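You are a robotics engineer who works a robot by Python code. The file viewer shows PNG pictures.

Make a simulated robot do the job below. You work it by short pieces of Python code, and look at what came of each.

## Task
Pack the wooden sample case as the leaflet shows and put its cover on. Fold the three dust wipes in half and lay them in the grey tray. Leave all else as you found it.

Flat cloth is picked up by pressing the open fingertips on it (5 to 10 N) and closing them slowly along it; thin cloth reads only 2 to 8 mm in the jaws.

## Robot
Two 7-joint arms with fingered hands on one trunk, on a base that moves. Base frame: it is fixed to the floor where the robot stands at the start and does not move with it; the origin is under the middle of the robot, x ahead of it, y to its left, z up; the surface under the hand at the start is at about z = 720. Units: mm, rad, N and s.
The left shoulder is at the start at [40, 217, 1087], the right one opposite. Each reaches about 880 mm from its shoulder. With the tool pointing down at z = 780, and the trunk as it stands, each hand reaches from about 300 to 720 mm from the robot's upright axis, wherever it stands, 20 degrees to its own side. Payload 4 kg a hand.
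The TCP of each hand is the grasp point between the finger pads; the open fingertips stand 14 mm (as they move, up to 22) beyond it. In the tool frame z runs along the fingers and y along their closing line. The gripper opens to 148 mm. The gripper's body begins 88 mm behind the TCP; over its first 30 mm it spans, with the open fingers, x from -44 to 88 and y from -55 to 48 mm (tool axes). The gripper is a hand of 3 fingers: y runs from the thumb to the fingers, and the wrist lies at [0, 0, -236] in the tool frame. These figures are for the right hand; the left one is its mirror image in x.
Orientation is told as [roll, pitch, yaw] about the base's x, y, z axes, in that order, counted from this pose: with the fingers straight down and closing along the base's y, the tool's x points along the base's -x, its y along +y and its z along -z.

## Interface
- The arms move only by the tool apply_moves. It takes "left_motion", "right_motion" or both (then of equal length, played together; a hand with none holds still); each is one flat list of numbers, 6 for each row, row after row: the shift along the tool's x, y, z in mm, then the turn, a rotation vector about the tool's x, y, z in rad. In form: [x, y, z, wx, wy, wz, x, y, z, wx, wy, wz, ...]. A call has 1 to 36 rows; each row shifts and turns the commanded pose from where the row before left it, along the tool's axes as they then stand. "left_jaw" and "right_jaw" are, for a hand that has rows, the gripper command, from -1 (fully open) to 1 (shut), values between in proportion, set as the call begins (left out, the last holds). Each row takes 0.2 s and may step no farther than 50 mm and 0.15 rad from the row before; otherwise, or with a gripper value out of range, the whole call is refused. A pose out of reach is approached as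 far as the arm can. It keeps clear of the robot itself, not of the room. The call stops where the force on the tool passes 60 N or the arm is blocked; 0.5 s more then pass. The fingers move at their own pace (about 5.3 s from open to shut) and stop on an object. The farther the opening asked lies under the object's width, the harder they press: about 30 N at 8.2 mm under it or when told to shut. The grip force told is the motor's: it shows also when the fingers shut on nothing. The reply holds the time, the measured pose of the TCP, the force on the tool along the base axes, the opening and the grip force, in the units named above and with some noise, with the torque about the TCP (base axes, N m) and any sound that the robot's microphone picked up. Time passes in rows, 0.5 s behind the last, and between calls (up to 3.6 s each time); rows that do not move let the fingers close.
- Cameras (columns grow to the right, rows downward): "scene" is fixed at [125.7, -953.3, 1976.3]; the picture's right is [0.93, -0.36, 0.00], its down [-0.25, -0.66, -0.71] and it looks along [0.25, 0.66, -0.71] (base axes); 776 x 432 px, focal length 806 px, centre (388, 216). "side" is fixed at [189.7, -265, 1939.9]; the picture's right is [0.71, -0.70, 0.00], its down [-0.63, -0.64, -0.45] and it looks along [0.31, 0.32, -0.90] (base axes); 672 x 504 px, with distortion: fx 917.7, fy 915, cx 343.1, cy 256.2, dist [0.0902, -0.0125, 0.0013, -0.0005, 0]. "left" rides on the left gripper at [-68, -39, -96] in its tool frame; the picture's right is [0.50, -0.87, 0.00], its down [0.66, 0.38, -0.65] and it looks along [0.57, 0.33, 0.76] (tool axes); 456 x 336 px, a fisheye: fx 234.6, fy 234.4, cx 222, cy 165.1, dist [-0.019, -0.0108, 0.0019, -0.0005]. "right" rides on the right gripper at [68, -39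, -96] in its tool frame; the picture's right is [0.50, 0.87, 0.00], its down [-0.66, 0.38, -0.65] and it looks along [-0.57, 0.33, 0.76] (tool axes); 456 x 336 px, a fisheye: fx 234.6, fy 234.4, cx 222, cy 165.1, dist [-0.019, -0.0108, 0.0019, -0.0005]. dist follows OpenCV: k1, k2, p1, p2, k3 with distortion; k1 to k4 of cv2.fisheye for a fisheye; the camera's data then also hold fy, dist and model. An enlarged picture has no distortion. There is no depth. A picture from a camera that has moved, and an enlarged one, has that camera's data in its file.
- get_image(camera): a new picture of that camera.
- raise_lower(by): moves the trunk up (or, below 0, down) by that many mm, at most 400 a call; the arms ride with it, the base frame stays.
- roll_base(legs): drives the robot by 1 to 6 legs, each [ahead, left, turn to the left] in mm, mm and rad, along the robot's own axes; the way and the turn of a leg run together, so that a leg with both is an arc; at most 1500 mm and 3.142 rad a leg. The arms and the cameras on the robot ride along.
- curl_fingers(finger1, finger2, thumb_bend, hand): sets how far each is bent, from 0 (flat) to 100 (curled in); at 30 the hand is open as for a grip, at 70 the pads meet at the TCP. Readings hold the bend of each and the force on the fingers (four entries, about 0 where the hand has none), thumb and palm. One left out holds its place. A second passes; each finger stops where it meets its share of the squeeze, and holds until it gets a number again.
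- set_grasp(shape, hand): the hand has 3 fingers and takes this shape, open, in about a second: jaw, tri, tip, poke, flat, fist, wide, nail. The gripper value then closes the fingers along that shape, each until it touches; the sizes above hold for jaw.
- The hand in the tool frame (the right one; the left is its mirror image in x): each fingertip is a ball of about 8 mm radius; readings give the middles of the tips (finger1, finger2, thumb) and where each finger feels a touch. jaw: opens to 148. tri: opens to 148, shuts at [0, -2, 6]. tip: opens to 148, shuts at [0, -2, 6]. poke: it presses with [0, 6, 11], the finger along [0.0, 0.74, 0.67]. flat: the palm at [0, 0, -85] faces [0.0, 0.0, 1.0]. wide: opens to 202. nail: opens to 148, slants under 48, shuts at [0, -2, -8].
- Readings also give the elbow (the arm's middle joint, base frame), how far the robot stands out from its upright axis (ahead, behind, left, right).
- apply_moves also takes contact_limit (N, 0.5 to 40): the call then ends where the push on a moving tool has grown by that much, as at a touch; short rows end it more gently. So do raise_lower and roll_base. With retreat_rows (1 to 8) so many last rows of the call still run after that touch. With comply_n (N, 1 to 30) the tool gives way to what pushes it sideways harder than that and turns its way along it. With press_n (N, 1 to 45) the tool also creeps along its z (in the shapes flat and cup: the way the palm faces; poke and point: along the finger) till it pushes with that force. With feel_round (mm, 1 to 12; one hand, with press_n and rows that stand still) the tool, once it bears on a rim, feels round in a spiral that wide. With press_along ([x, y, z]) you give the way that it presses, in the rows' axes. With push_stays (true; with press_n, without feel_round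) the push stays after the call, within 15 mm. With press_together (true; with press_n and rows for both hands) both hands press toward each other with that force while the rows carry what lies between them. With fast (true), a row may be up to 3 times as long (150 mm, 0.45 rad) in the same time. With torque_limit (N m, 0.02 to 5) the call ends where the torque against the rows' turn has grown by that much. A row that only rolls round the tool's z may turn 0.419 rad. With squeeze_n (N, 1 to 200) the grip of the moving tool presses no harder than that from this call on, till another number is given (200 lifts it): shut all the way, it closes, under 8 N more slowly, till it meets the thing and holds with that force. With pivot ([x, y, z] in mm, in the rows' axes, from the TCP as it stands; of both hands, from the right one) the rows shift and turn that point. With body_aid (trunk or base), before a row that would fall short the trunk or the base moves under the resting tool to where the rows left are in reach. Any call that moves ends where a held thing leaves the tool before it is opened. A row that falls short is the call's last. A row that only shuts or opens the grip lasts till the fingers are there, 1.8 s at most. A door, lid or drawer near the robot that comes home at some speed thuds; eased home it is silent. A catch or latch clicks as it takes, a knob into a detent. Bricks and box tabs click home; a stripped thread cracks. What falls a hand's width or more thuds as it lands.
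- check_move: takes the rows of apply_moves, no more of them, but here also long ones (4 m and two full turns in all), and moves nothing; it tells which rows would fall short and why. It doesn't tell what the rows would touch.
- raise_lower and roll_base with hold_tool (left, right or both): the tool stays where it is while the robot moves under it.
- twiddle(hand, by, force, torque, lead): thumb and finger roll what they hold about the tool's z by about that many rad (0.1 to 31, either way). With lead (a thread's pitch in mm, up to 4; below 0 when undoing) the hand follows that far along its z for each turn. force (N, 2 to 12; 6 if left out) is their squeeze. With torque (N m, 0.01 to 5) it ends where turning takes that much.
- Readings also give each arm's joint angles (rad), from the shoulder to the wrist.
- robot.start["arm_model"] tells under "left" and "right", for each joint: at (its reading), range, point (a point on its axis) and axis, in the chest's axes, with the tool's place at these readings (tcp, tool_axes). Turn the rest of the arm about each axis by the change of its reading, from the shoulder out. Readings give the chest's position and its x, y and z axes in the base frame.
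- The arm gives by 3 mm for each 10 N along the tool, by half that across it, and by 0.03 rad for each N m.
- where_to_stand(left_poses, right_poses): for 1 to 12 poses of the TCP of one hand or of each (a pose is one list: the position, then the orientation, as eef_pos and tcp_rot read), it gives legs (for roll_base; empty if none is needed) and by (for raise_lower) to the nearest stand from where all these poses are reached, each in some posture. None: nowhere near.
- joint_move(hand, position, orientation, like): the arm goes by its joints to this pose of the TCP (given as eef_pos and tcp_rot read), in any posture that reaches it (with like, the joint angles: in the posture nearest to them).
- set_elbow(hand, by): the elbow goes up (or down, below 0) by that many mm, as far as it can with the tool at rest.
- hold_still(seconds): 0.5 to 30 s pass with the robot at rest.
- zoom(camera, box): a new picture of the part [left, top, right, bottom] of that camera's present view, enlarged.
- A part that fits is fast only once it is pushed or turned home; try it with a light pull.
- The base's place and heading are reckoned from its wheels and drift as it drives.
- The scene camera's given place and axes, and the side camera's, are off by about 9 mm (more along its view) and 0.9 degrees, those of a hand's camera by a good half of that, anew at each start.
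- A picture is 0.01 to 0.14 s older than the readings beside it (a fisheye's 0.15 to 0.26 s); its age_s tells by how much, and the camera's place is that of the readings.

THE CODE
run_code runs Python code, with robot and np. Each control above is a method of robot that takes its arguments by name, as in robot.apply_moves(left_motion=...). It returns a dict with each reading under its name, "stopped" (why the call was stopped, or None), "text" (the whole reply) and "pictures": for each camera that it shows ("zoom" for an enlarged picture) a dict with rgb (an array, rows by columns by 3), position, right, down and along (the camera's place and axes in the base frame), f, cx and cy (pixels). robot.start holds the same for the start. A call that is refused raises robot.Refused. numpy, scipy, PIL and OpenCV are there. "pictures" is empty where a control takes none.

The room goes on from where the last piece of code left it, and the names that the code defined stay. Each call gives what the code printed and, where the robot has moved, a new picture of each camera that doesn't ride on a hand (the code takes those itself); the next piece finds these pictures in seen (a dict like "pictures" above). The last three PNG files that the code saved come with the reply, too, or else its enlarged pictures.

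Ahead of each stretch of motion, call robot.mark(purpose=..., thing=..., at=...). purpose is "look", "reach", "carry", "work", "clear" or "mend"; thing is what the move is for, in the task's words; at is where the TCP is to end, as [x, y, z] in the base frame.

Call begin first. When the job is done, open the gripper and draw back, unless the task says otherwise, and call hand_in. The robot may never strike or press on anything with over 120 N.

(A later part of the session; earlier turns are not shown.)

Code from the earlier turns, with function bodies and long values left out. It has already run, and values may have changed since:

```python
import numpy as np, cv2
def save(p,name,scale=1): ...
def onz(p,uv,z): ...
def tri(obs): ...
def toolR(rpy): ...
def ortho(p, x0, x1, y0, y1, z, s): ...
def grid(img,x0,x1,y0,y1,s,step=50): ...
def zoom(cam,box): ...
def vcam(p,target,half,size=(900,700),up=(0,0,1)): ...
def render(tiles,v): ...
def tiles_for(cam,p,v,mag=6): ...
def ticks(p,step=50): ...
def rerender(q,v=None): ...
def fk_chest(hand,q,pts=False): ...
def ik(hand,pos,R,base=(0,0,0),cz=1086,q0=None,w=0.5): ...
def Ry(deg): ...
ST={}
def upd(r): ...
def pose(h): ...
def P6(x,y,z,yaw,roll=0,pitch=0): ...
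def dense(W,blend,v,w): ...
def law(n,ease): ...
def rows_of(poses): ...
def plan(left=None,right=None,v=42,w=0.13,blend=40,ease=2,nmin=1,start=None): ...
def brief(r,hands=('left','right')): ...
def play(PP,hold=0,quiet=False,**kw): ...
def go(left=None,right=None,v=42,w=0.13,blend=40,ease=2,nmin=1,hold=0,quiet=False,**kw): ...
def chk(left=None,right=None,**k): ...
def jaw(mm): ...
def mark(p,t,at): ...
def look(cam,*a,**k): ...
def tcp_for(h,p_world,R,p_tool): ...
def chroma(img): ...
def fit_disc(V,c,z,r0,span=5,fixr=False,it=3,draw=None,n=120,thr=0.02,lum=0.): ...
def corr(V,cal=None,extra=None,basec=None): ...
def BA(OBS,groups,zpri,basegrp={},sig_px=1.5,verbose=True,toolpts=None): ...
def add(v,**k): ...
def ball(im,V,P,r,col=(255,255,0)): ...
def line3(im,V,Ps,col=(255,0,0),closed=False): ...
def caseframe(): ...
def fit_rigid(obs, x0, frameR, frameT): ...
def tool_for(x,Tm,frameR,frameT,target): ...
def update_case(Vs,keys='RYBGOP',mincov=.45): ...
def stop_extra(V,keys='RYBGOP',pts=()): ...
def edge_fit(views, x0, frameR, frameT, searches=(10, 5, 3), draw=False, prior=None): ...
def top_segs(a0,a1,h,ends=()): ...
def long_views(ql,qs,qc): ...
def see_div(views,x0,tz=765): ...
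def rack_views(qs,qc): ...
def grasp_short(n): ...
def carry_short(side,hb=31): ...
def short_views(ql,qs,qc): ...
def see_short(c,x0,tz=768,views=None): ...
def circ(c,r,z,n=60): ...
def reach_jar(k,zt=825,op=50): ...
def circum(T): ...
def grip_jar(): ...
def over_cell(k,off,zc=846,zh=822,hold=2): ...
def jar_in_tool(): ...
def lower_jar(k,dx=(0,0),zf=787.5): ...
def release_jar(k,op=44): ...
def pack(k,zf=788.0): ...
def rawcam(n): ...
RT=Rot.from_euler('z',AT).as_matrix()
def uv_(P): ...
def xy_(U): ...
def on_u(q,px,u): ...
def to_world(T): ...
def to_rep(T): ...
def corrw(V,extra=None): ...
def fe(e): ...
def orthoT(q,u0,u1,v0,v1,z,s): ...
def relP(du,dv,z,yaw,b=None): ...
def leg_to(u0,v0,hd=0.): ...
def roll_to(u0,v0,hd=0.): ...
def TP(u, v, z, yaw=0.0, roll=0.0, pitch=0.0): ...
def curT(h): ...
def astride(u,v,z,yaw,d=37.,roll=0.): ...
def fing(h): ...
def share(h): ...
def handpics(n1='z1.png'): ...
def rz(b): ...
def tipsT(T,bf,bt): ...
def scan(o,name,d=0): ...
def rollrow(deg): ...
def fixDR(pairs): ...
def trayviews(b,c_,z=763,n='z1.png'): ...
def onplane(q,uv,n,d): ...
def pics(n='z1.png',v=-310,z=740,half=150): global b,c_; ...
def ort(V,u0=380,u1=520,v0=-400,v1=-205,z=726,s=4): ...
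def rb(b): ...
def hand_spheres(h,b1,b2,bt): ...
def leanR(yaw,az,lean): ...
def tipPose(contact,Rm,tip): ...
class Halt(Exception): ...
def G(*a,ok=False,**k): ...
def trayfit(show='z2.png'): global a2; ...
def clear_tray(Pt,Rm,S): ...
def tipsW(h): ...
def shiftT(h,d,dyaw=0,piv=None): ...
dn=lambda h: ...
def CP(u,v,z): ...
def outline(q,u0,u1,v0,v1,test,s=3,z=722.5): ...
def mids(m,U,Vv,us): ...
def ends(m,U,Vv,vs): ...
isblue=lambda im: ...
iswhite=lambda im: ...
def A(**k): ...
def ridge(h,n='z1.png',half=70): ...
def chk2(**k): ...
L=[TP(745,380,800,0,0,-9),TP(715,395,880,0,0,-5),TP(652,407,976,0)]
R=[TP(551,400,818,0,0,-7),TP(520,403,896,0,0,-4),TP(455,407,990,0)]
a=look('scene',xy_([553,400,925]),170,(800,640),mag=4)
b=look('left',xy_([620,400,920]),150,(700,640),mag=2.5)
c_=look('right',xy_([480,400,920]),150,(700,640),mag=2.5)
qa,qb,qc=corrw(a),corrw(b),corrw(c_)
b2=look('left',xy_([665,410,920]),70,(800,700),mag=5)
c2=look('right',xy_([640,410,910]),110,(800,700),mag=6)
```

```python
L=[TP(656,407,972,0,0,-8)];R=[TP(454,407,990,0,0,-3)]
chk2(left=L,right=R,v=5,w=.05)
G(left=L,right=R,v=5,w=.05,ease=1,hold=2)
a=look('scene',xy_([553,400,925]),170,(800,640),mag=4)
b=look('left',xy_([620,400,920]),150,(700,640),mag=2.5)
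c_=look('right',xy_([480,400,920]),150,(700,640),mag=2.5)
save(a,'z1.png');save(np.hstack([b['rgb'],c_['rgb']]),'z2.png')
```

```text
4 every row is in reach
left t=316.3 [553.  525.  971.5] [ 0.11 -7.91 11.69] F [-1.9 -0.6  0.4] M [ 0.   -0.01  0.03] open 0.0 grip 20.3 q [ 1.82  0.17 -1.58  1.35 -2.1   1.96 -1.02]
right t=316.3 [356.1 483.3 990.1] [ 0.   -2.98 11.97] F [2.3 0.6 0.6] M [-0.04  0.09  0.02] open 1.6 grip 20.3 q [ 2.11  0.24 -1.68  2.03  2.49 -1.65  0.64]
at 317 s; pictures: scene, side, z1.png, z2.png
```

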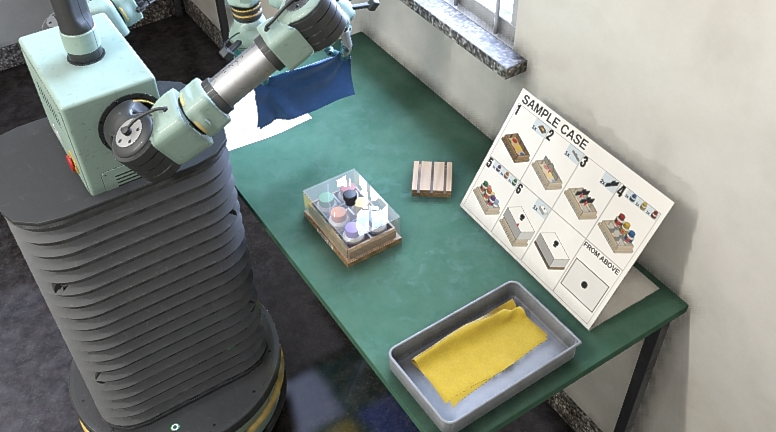

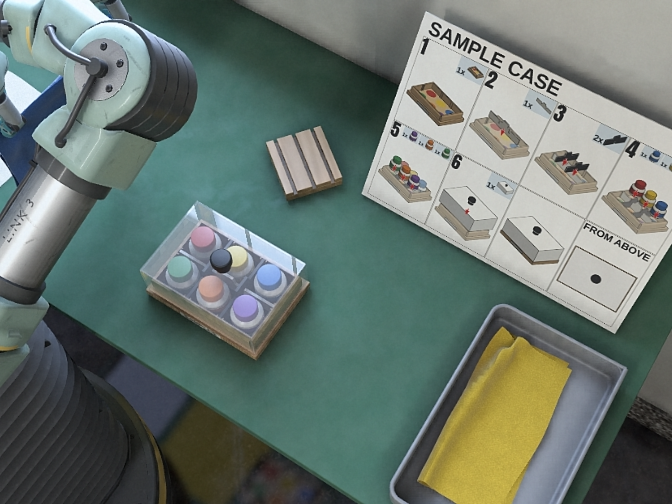

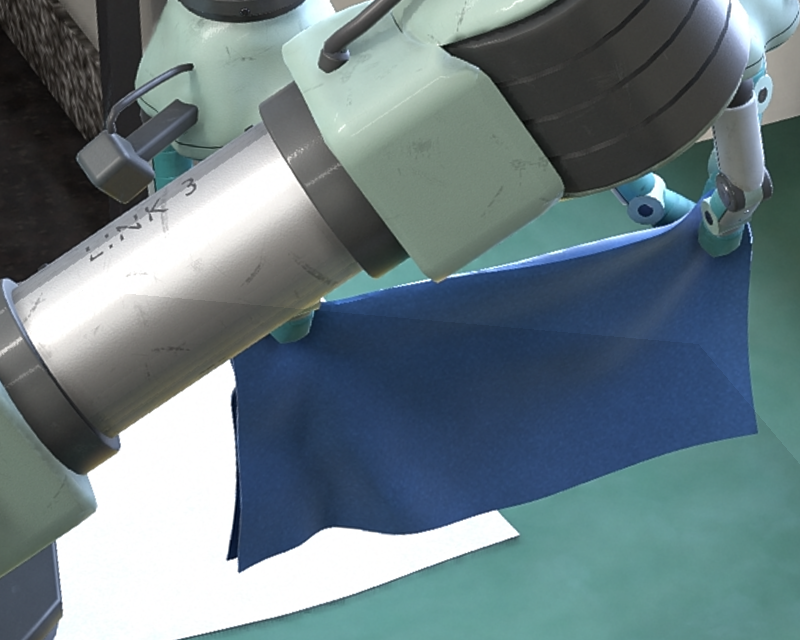

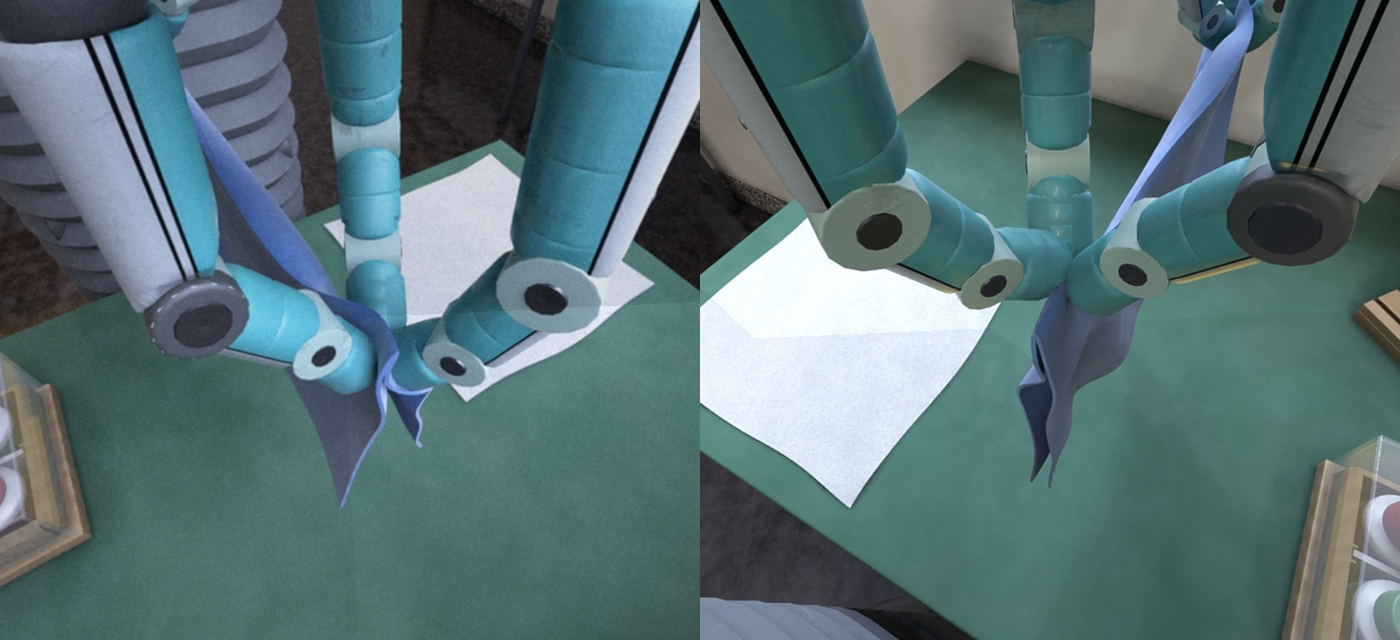

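```python
qa,qb,qc=corrw(a),corrw(b),corrw(c_)
for n,o in dict(NR=[(qa,(239,571)),(qc,(351,487))],NL=[(qa,(227,559)),(qc,(332,483))],FR=[(qa,(757,434)),(qb,(342,507))],flute=[(qa,(330,527)),(qc,(420,365))]).items():
    X,e=tri(o);print(n,uv_(X),e)
for z in(860,870,880): print(z,uv_(onz(qb,(419,447),z)))
print(curT('left'),curT('right'))
mark('carry','blue dust wipe',TP(425,-300,990,0))
r=roll_to(62,-300)
if r.get('stopped'): raise Halt(r['stopped'])
print(curT('left'),curT('right'))
b=look('left',xy_([560,-300,740]),260,(900,800),mag=2)
c_=look('right',xy_([480,-300,740]),260,(900,800),mag=2)
trayfit('z1.png')
```

```text
NR [427.76 393.18 862.8 ] [0.15 0.15]
NL [425.35 401.48 864.15] [0.26 0.26]
FR [672.32 384.81 862.5 ] [0.58 0.58]
flute [477.47 387.43 882.5 ] [11.28 11.28]
860 [666.82 432.23 860.  ]
870 [668.88 429.23 870.  ]
880 [670.94 426.24 880.  ]
[655.44 407.31 971.5    0.11  -7.91  -0.18] [454.17 407.   990.1   -0.    -2.98   0.11]
leg [-28.836696706627087, -707.099418875486, 0.00914216866258663]
left t=321.0 [ 661.8 -164.5  971.3] [ 0.   -7.91 10.31] F [-1.6 -0.7 -0.3] M [0.05 0.06 0.03] open 0.0 grip 19.8 q [ 1.82  0.17 -1.58  1.35 -2.1   1.96 -1.02]
right t=321.0 [ 463.7 -201.4  989.9] [-0.11 -2.98 10.49] F [2.4 1.1 0.2] M [-0.12  0.08  0.01] open 1.6 grip 19.9 q [ 2.11  0.24 -1.68  2.03  2.49 -1.65  0.64]
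base uv [  59.41 -273.36    0.  ] -1.8416106087638688
[ 620.11 -289.83  971.3    -0.     -7.91   -1.56] [ 418.66 -285.19  989.9    -0.11   -2.98   -1.38]
at 323 s; pictures: scene, side, z1.png
```

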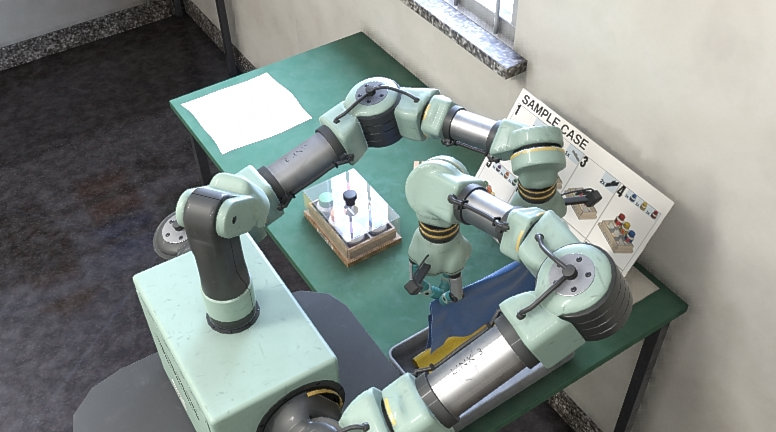

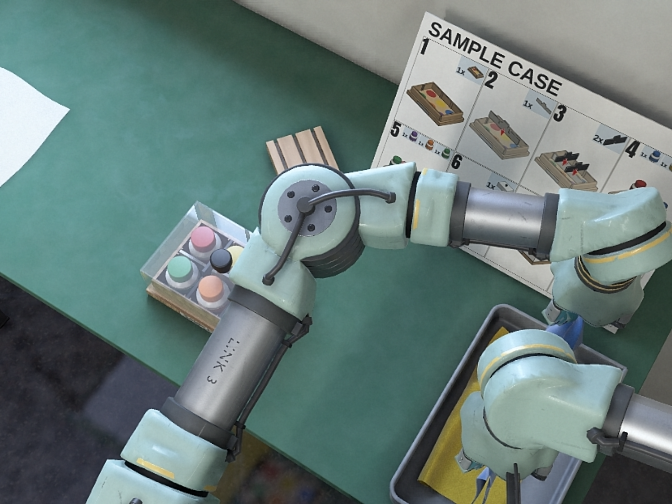

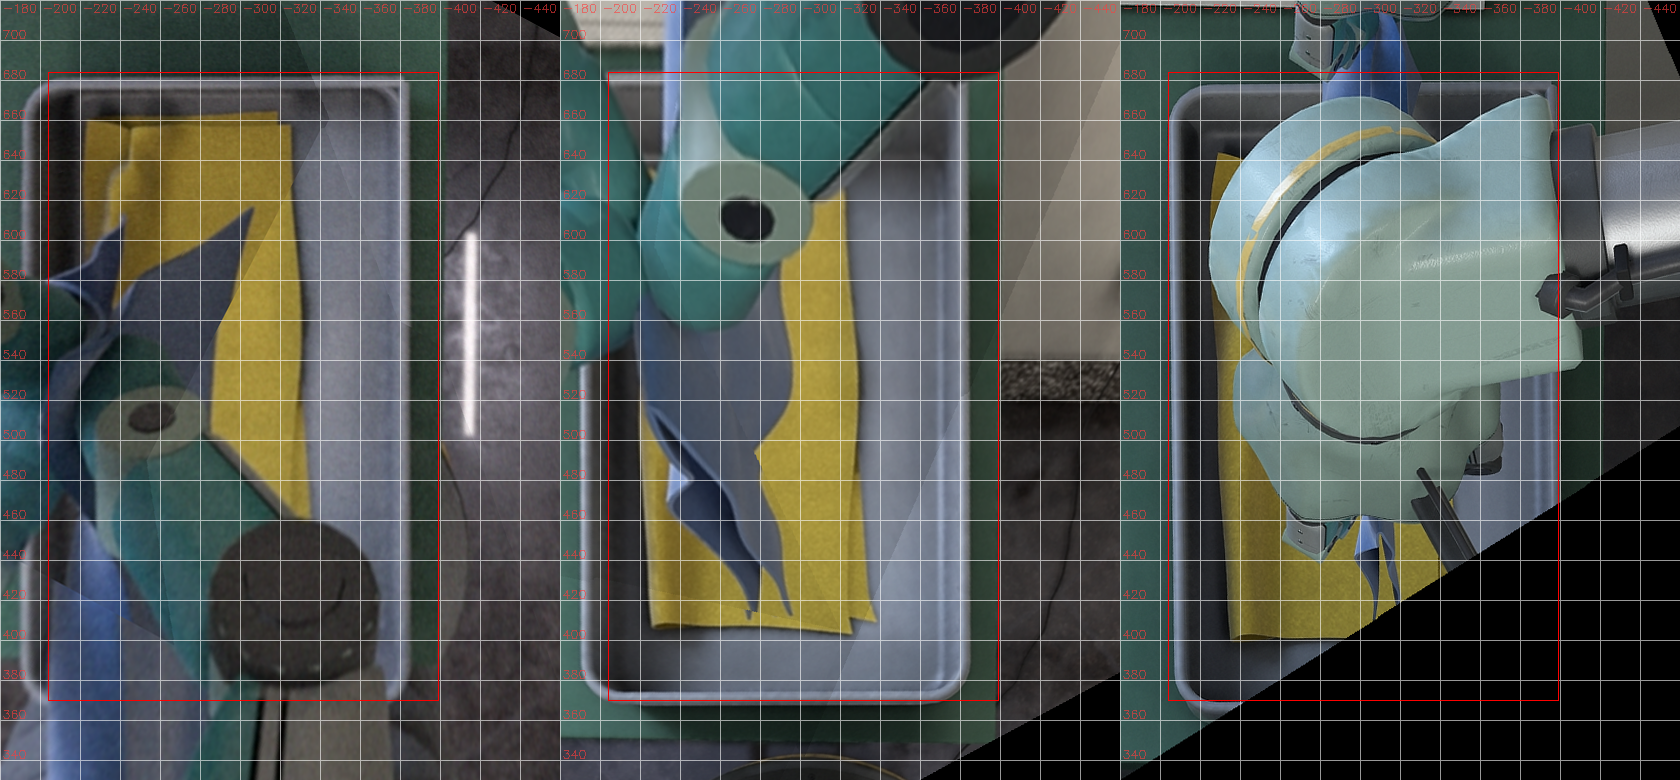

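```python
fixDR([((680,-191),(677.3,-204.5)),((680,-385),(679.3,-398.5)),((368.5,-190.5),(363.5,-207.7)),((367.5,-385),(365.5,-401.7))])
print(curT('left'),curT('right'))
def pair(v,z,dv=0,dz=-18,pl=-8,pr=-3,uL=626.5,uR=427): return TP(uL,v+dv,z+dz,0,0,pl),TP(uR,v,z,0,0,pr)
W=[pair(-195,920),pair(-172,860),pair(-235,845),pair(-290,815,4,-16),pair(-332,780,9,-10),pair(-354,755,12,-3)]
L,R=[w[0] for w in W],[w[1] for w in W]
chk2(left=L,right=R,v=22,blend=15)
for h,T in(('left',L[-1]),('right',R[-1])):
    w=to_world(T);print(clear_tray(uv_(w[:3]),RT.T@toolR(w[3:]),hand_spheres(h,64,64,69))[0])
save(c_,'z1.png')
```

```text
dtheta 0.6601756909952811 res [[1.0, 0.2], [0.8, 0.1], [-1.2, -0.5], [-0.6, 0.2]] {'b': array([ 109.7, -263.7]), 'c': array([12.78, -9.45,  0.04])}
[ 617.53 -303.94  971.3     0.     -7.91   -0.89] [ 416.03 -301.63  989.9    -0.11   -2.98   -0.72]
21 every row is in reach
{'near': 197.1, 'far': 11.5, 'left': 98.1, 'right': 15.1}
{'near': 15.5, 'far': 199.5, 'left': 109.4, 'right': 8.5}
at 323 s; pictures: scene, side, z1.png
```

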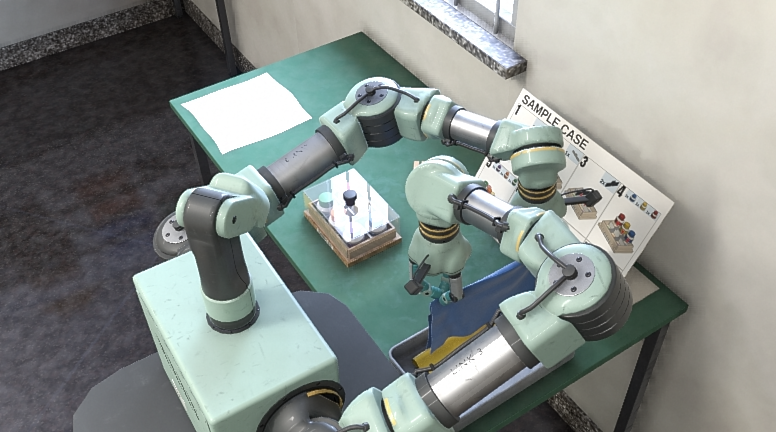

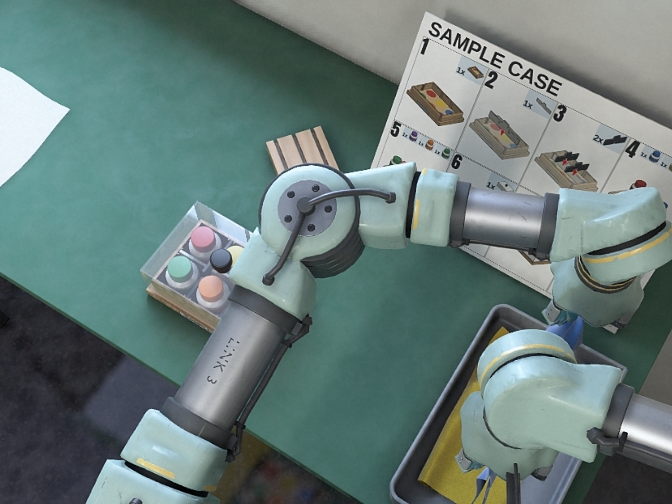

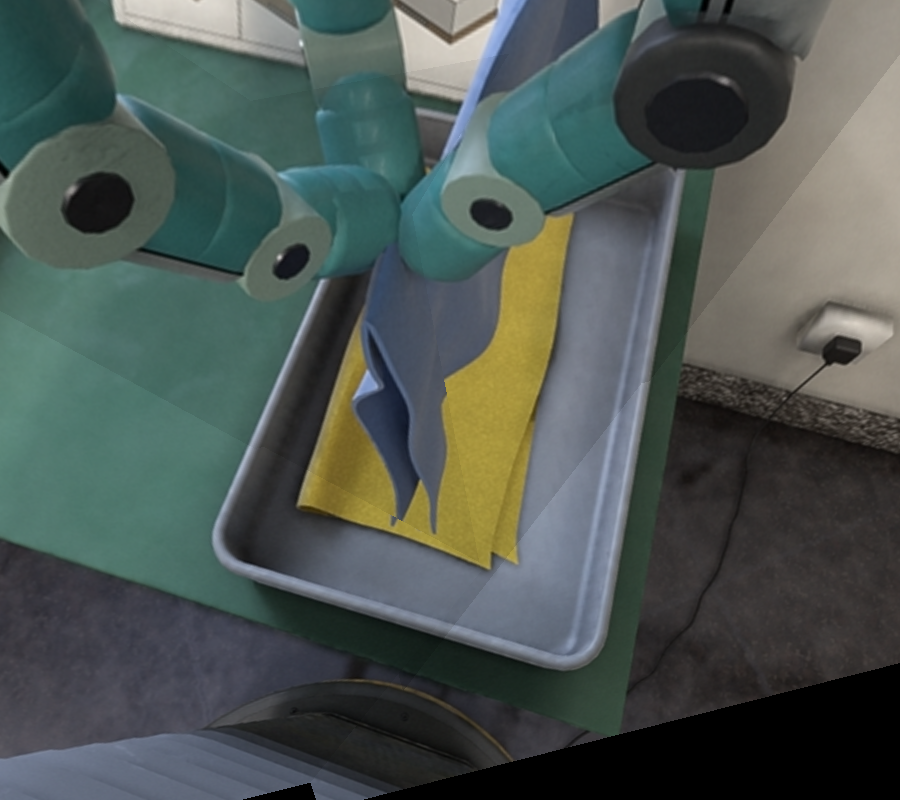

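```python
W=[pair(-200,935),pair(-165,895),pair(-168,860),pair(-235,845),pair(-290,815,4,-16)]
L,R=[w[0] for w in W],[w[1] for w in W]
mark('carry','blue dust wipe',TP(427,-354,755,0))
G(left=L,right=R,v=22,blend=20,hold=1)
pics(v=-270,z=750)
```

```text
left t=326.9 [ 667.  -146.   799.3] [ 0.11 -7.91 11.17] F [-1.2  0.1  0.2] M [-0.06 -0.05  0.01] open 0.0 grip 19.8 q [ 1.52  0.22 -1.65  1.41 -2.27  1.71 -0.86]
right t=326.9 [ 472.3 -189.   815.6] [ 0.   -2.92 11.  ] F [0.9 0.9 0.5] M [-0.12  0.01  0.  ] open 1.6 grip 20.0 q [ 1.77  0.16 -1.9   2.06  1.97 -1.46  0.72]
at 327 s; pictures: scene, side, z1.png
```

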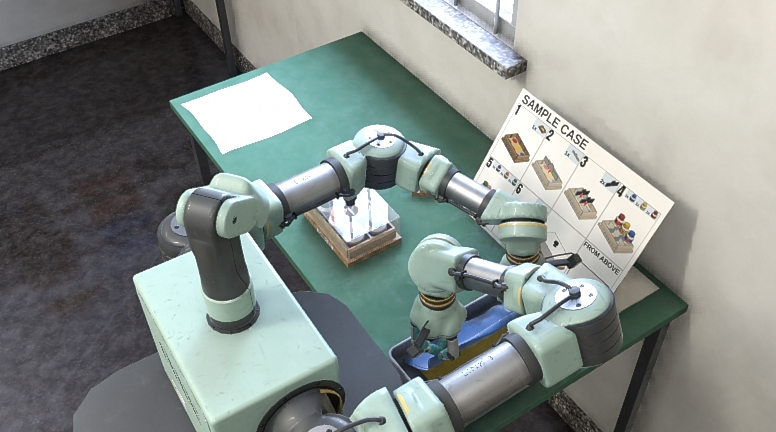

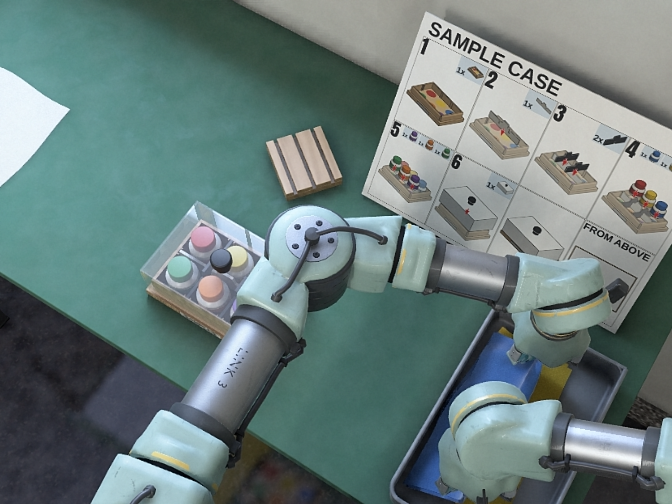

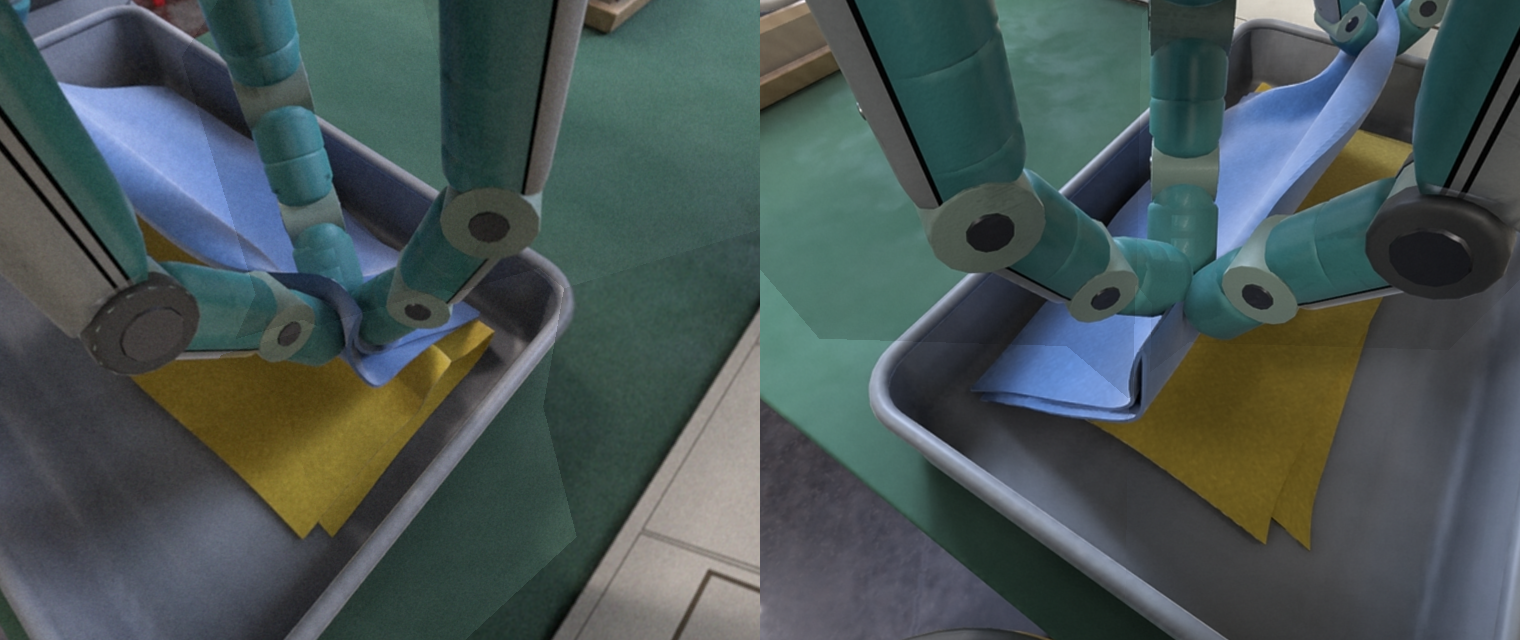

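```python
W=[pair(-326,781,9,-10,uL=626),pair(-348,753,12,-1,uL=625.5)]
G(left=[w[0] for w in W],right=[w[1] for w in W],v=14,blend=15,hold=1)
pics(v=-300,z=740)
```

```text
left t=329.5 [ 675.9 -194.7  752.3] [-0.17 -8.19 11.29] F [-1.   0.2  0.6] M [-0.06 -0.03  0.  ] open 0.0 grip 19.9 q [ 1.43  0.08 -1.67  1.26 -2.3   1.64 -0.82]
right t=329.5 [ 483.5 -245.1  752.2] [-0.11 -2.81 11.52] F [1.  0.6 0.7] M [-0.06  0.06  0.03] open 1.6 grip 20.3 q [ 1.63  0.3  -2.    2.13  1.75 -1.44  0.69]
at 330 s; pictures: scene, side, z1.png
```

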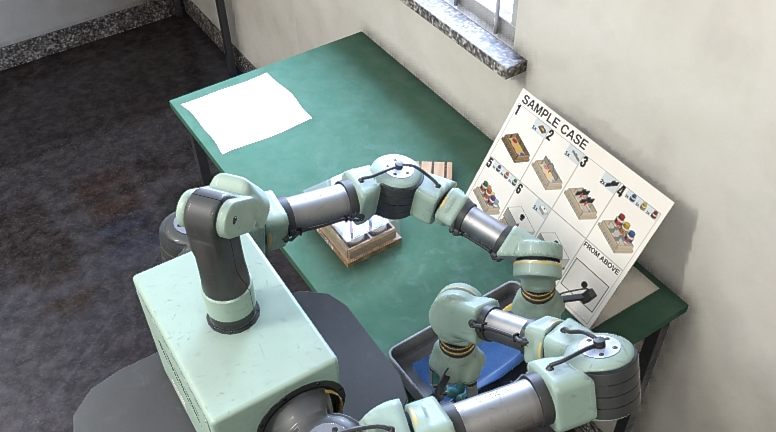

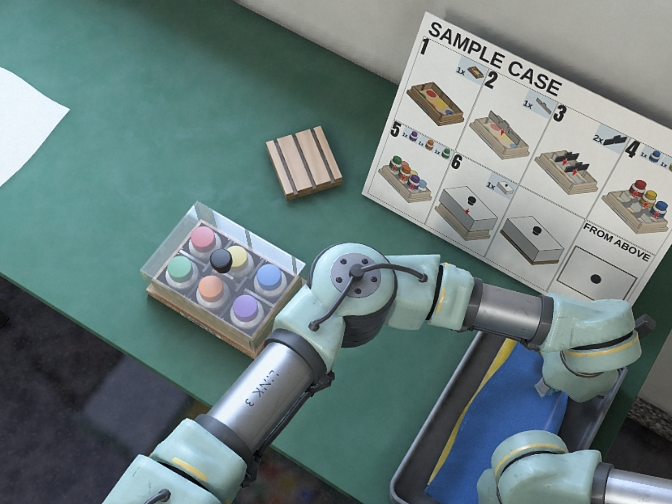

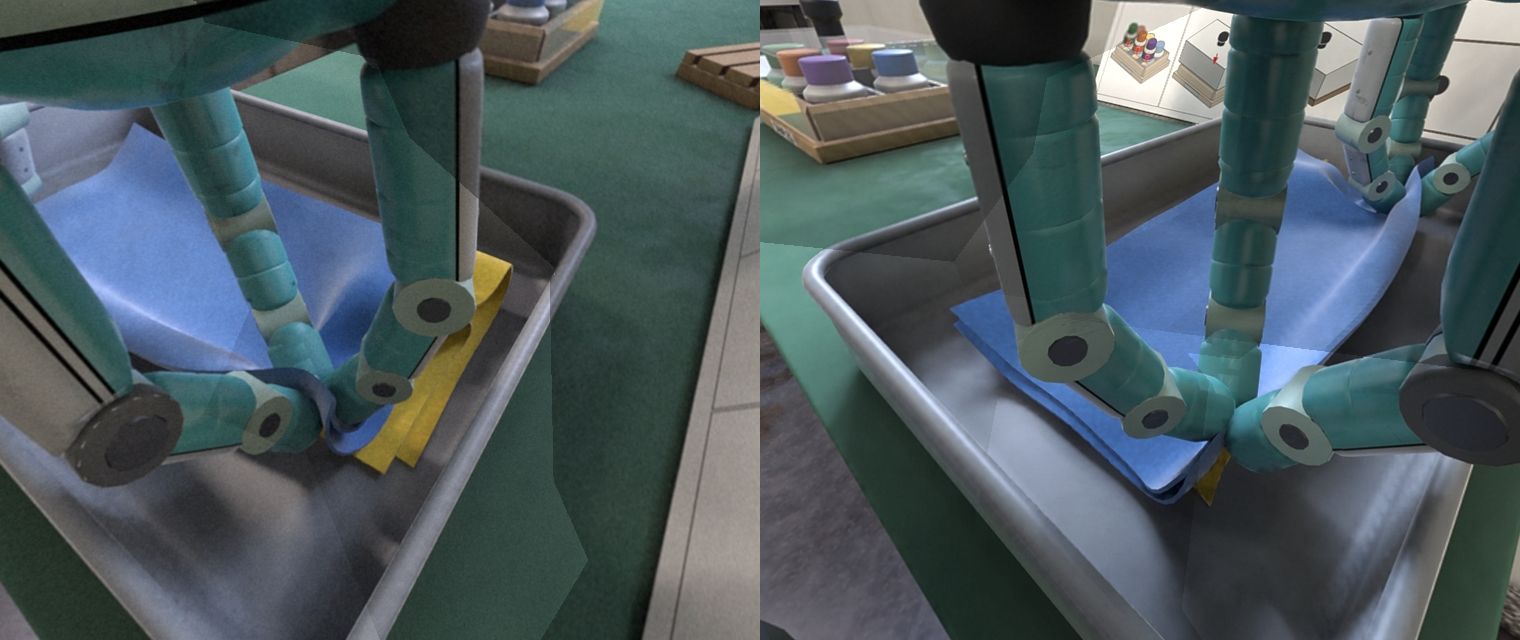

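```python
l_,r_=pair(-355,752,11,0,uL=625.5)
G(left=[l_],right=[r_],v=5,ease=1)
mark('clear','blue dust wipe',TP(427,-350,800,0))
upd(robot.curl_fingers(finger1=64,finger2=64,hand='right'));upd(robot.curl_fingers(finger1=64,finger2=64,hand='left'));fing('right');fing('left')
def lift_to(L,R,**k):
    for i in range(3):
        r=G(left=L,right=R,ok=True,**k)
        if not r.get('stopped'): return
        if 'held thing left' not in r['stopped']: raise Halt(r['stopped'])
        L=[T for T in L if T[2]>pose('left')[2]+3] or L[-1:];R=[T for T in R if T[2]>pose('right')[2]+3] or R[-1:]
lift_to([TP(625.5,-352,768,0,0,-8),TP(624,-352,800,0,0,-4)],[TP(427,-360,768,0,0,-3),TP(427,-358,800,0,0,0)],v=12,blend=8,ease=1)
pics(v=-300,z=740)
```

```text
left t=330.3 [ 677.2 -202.3  751.5] [-0.11 -8.08 11.29] F [-0.7  0.2  0. ] M [-0.05  0.   -0.02] open 0.0 grip 20.0 q [ 1.43  0.06 -1.67  1.24 -2.3   1.64 -0.82]
right t=330.3 [ 484.5 -251.2  752.7] [ 0.4  -3.09 11.  ] F [1.1 0.7 0.4] M [-0.08  0.08  0.01] open 1.6 grip 20.4 q [ 1.62  0.33 -1.98  2.15  1.74 -1.45  0.69]
right [ 427.01 -354.78  752.1     0.4    -2.98   -0.21] bend [63.0, 63.0, 90.0] tips [[17.1, 9.7, 8.0], [-16.7, 10.1, 6.3], [0.6, 11.5, -7.0]] f [0.1, 0.0, 0.0, 0.0, 0.0, 0.0] F [0.7, 0.8, 0.4] M [-0.12, 0.07, 0.01] open 7.0
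left [ 625.64 -343.78  751.2     0.11   -7.68   -0.04] bend [64.0, 64.0, 96.0] tips [[-16.4, 10.2, 5.9], [17.6, 9.9, 6.6], [0.8, 15.1, -8.3]] f [0.1, 0.0, 0.1, 0.0, 0.0, 0.1] F [-0.5, 0.2, -0.2] M [-0.08, -0.04, 0.01] open 7.9
left t=334.4 [ 678.  -210.7  800.4] [ 0.   -4.3  11.29] F [-0.2  0.1 -0.7] M [-0.02 -0.03  0.02] open 7.9 grip 0.0 q [ 1.51  0.02 -1.63  1.17 -2.22  1.76 -0.94]
right t=334.4 [ 485.5 -254.7  800.2] [-0.11 -0.4  11.4 ] F [ 0.4  0.3 -0.4] M [-0.05  0.06 -0.01] open 6.8 grip 0.1 q [ 1.74  0.35 -1.94  2.15  1.94 -1.46  0.61]
at 335 s; pictures: scene, side, z1.png
```

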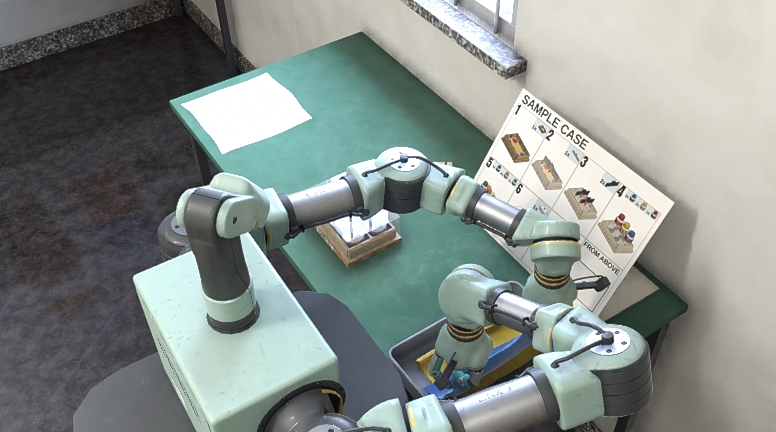

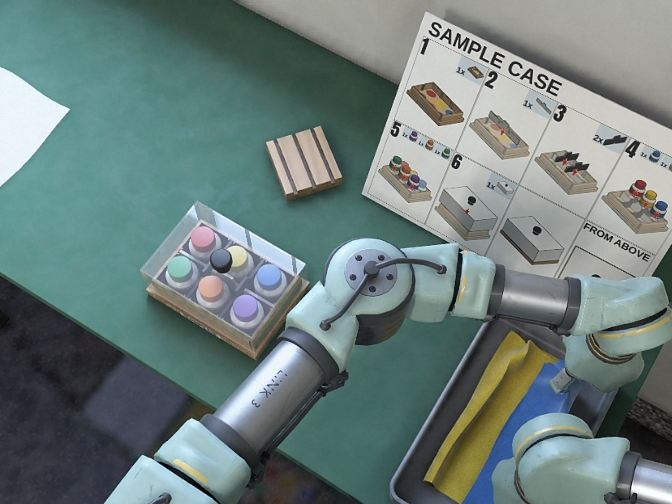

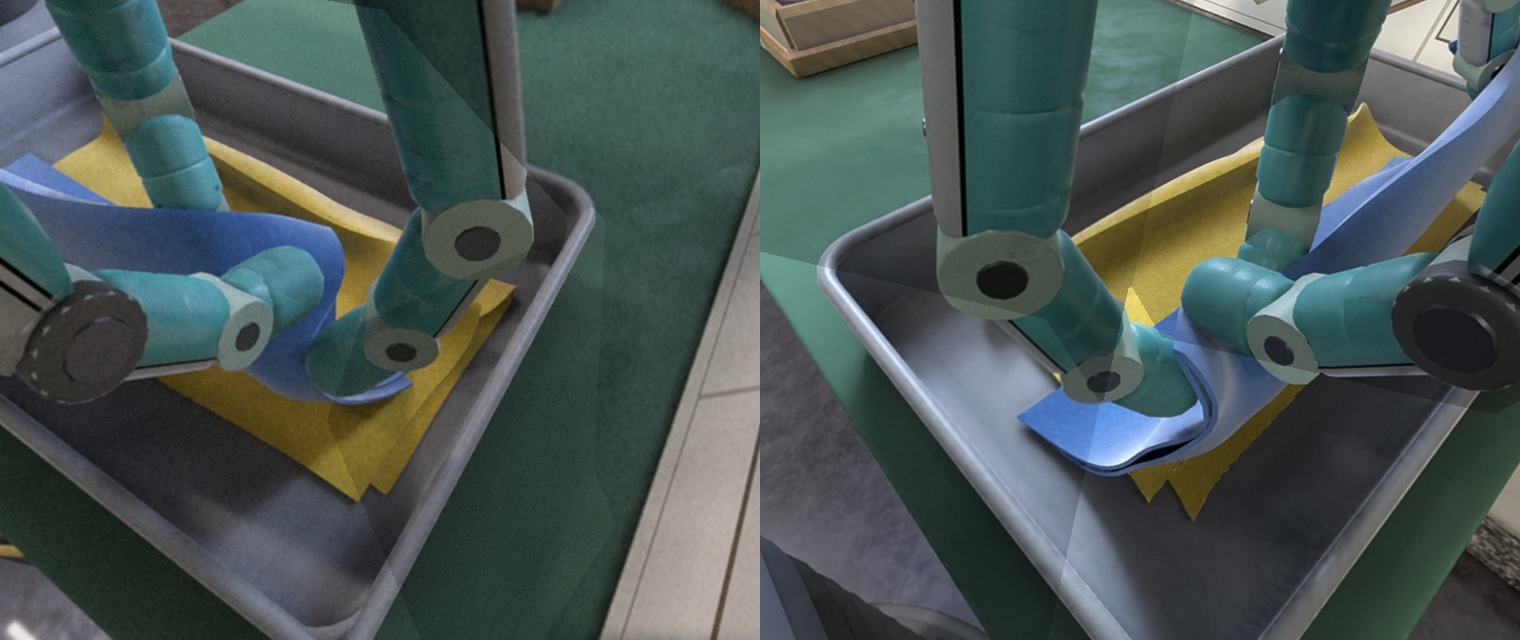

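```python
mark('mend','blue dust wipe',TP(427,-300,860,0))
upd(robot.curl_fingers(finger1=68,finger2=68,hand='right'));upd(robot.curl_fingers(finger1=68,finger2=68,hand='left'));fing('right');fing('left');print(ST['right_grasp_force'],ST['left_grasp_force'])
pics(v=-330,z=770,half=110)
```

```text
right [ 427.27 -358.1   800.2    -0.11   -0.4     0.19] bend [66.0, 66.0, 87.0] tips [[11.9, 6.8, 6.9], [-12.7, 7.2, 7.7], [0.2, 11.0, -7.2]] f [0.0, 0.0, 0.0, 0.1, 0.0, 0.0] F [1.2, 0.5, -0.4] M [-0.05, 0.02, 0.0] open 4.0
left [ 623.97 -352.22  800.1    -0.     -4.3     0.02] bend [68.0, 66.0, 93.0] tips [[-10.3, 5.6, 6.5], [13.1, 7.2, 6.7], [0.8, 15.1, -8.3]] f [0.0, 0.0, 0.0, 0.1, 0.1, 0.1] F [-1.2, -0.4, -0.6] M [0.01, -0.05, 0.02] open 5.0
0.0 0.0
at 337 s; pictures: scene, side, z1.png
```

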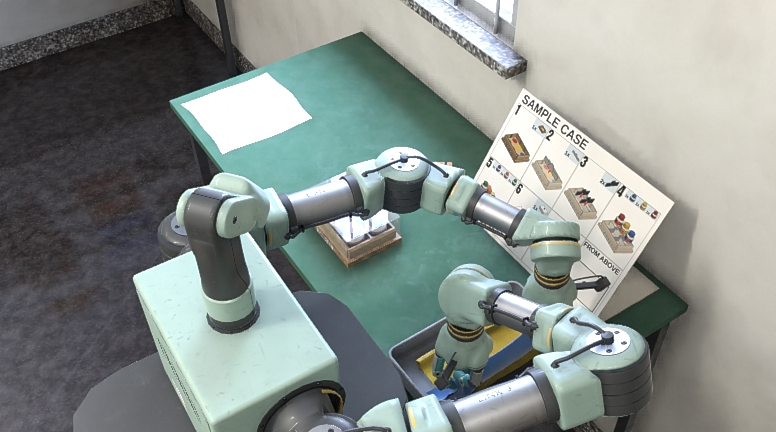

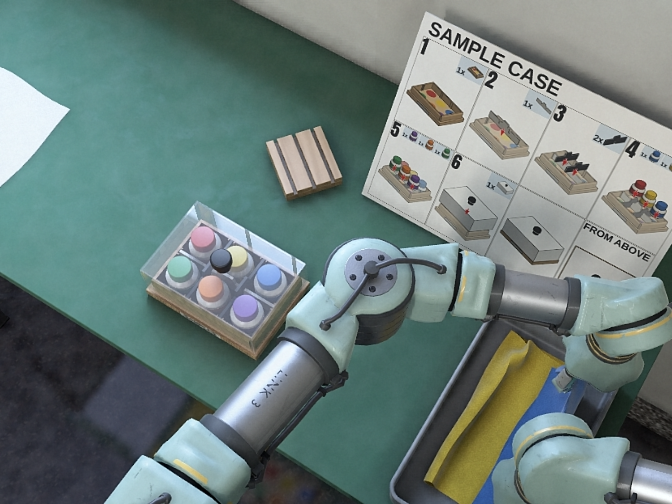

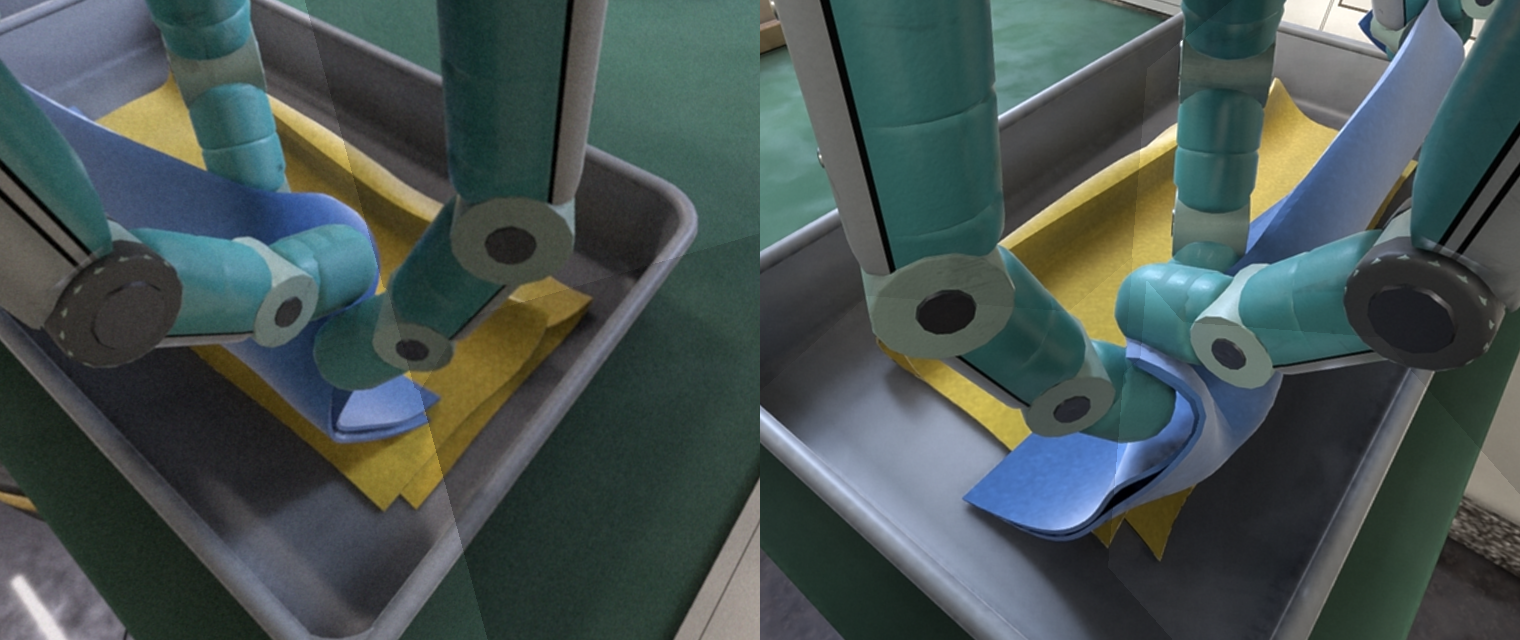

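```python
L=[TP(623,-350,845,0,0,-4),TP(623,-300,885,0,0,-4),TP(623,-240,888,0,0,-4)];R=[TP(427.5,-356,852,0,0,0),TP(427.5,-302,895,0,0,0),TP(427.5,-240,898,0,0,0)]
G(left=L,right=R,v=18,blend=25,hold=2)
a=look('scene',xy_([525,-240,820]),170,(800,640),mag=4)
pics('z2.png',v=-240,z=820,half=130);save(a,'z1.png')
```

```text
left t=340.6 [ 654.8 -100.1  888.6] [ 0.23 -3.9  11.17] F [-1.  -0.3 -0.4] M [ 0.03 -0.09  0.02] open 4.9 grip 0.0 q [ 1.69  0.32 -1.63  1.44 -2.12  1.86 -1.03]
right t=340.6 [ 462.8 -138.6  897.6] [-0.23  0.29 11.29] F [0.9 0.2 0.5] M [-0.01  0.04  0.02] open 4.0 grip 0.0 q [ 1.94  0.04 -1.8   1.89  2.31 -1.51  0.6 ]
at 341 s; pictures: scene, side, z2.png, z1.png
```

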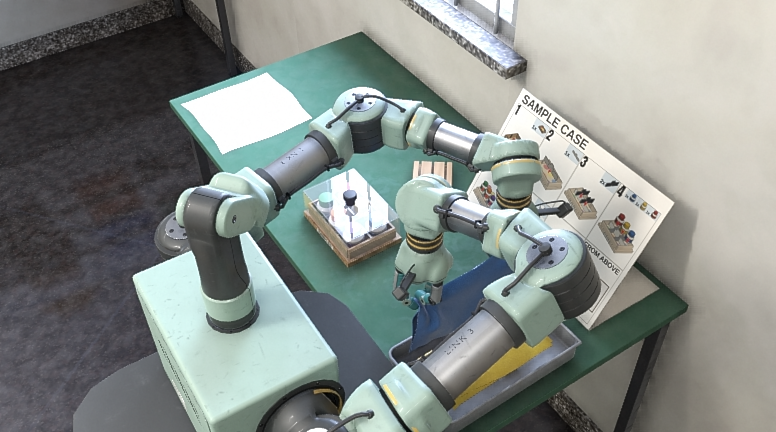

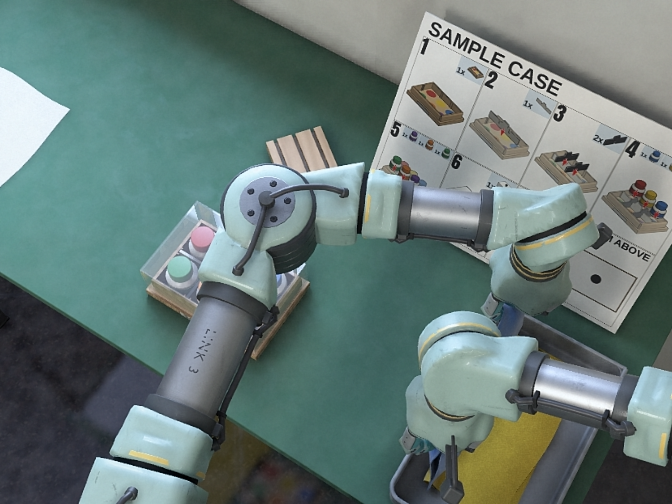

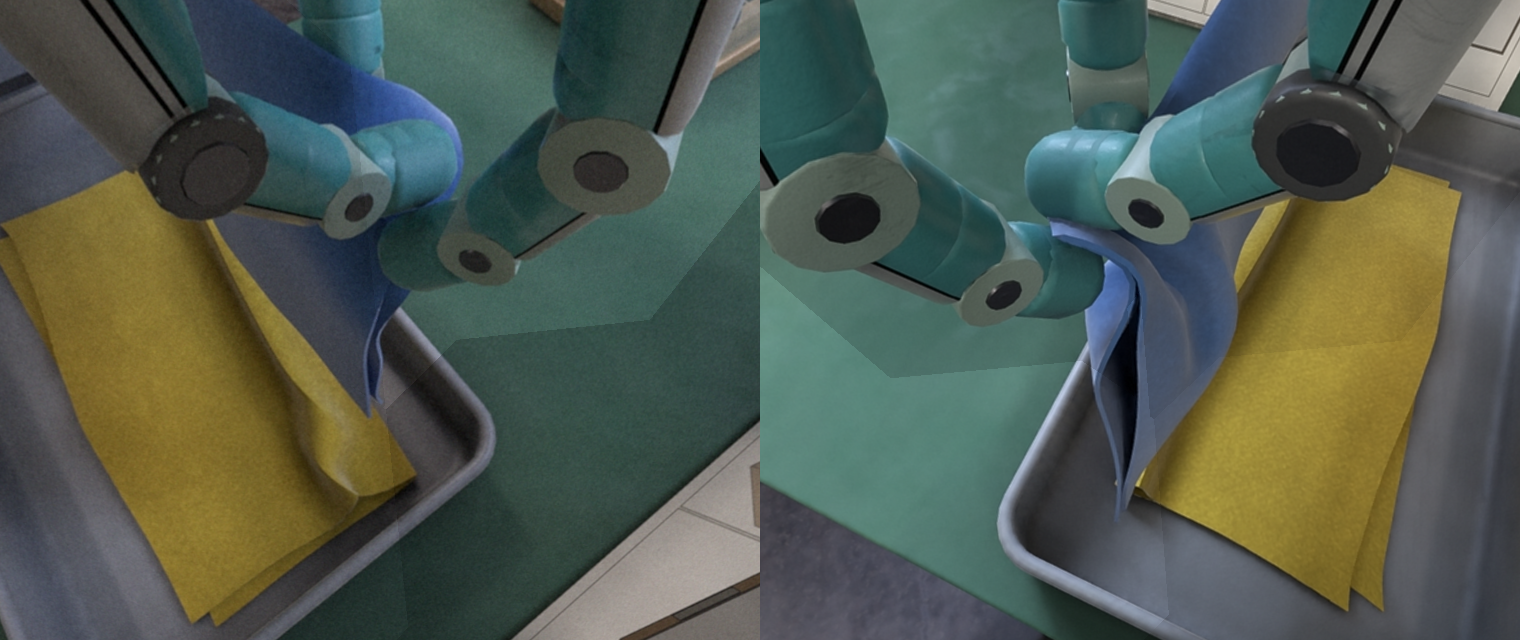

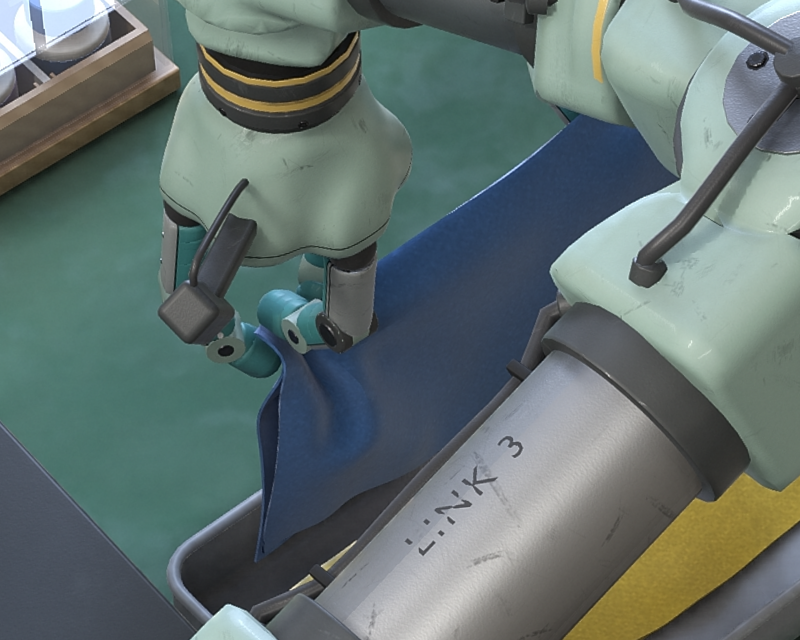

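```python
qa,qb,qc=corrw(a),corrw(b),corrw(c_)
X,e=tri([(qa,(255,560)),(qc,(356,520))]);print('blue near',uv_(X),e)
for z in(770,780,790): print(z,uv_(onz(qb,(369,417),z)))
b2=look('left',xy_([560,-310,727]),200,(1000,900),mag=3);c2=look('right',xy_([500,-310,727]),200,(1000,900),mag=3)
save(np.hstack([ort(b2,380,680,-400,-200,727,3),ort(c2,380,680,-400,-200,727,3)]),'z1.png')
```

```text
blue near [ 388.08 -254.7   796.74] [1.48 1.48]
770 [ 634.64 -249.11  770.  ]
780 [ 636.99 -250.49  780.  ]
790 [ 639.35 -251.88  790.  ]
at 341 s; pictures: z1.png
```

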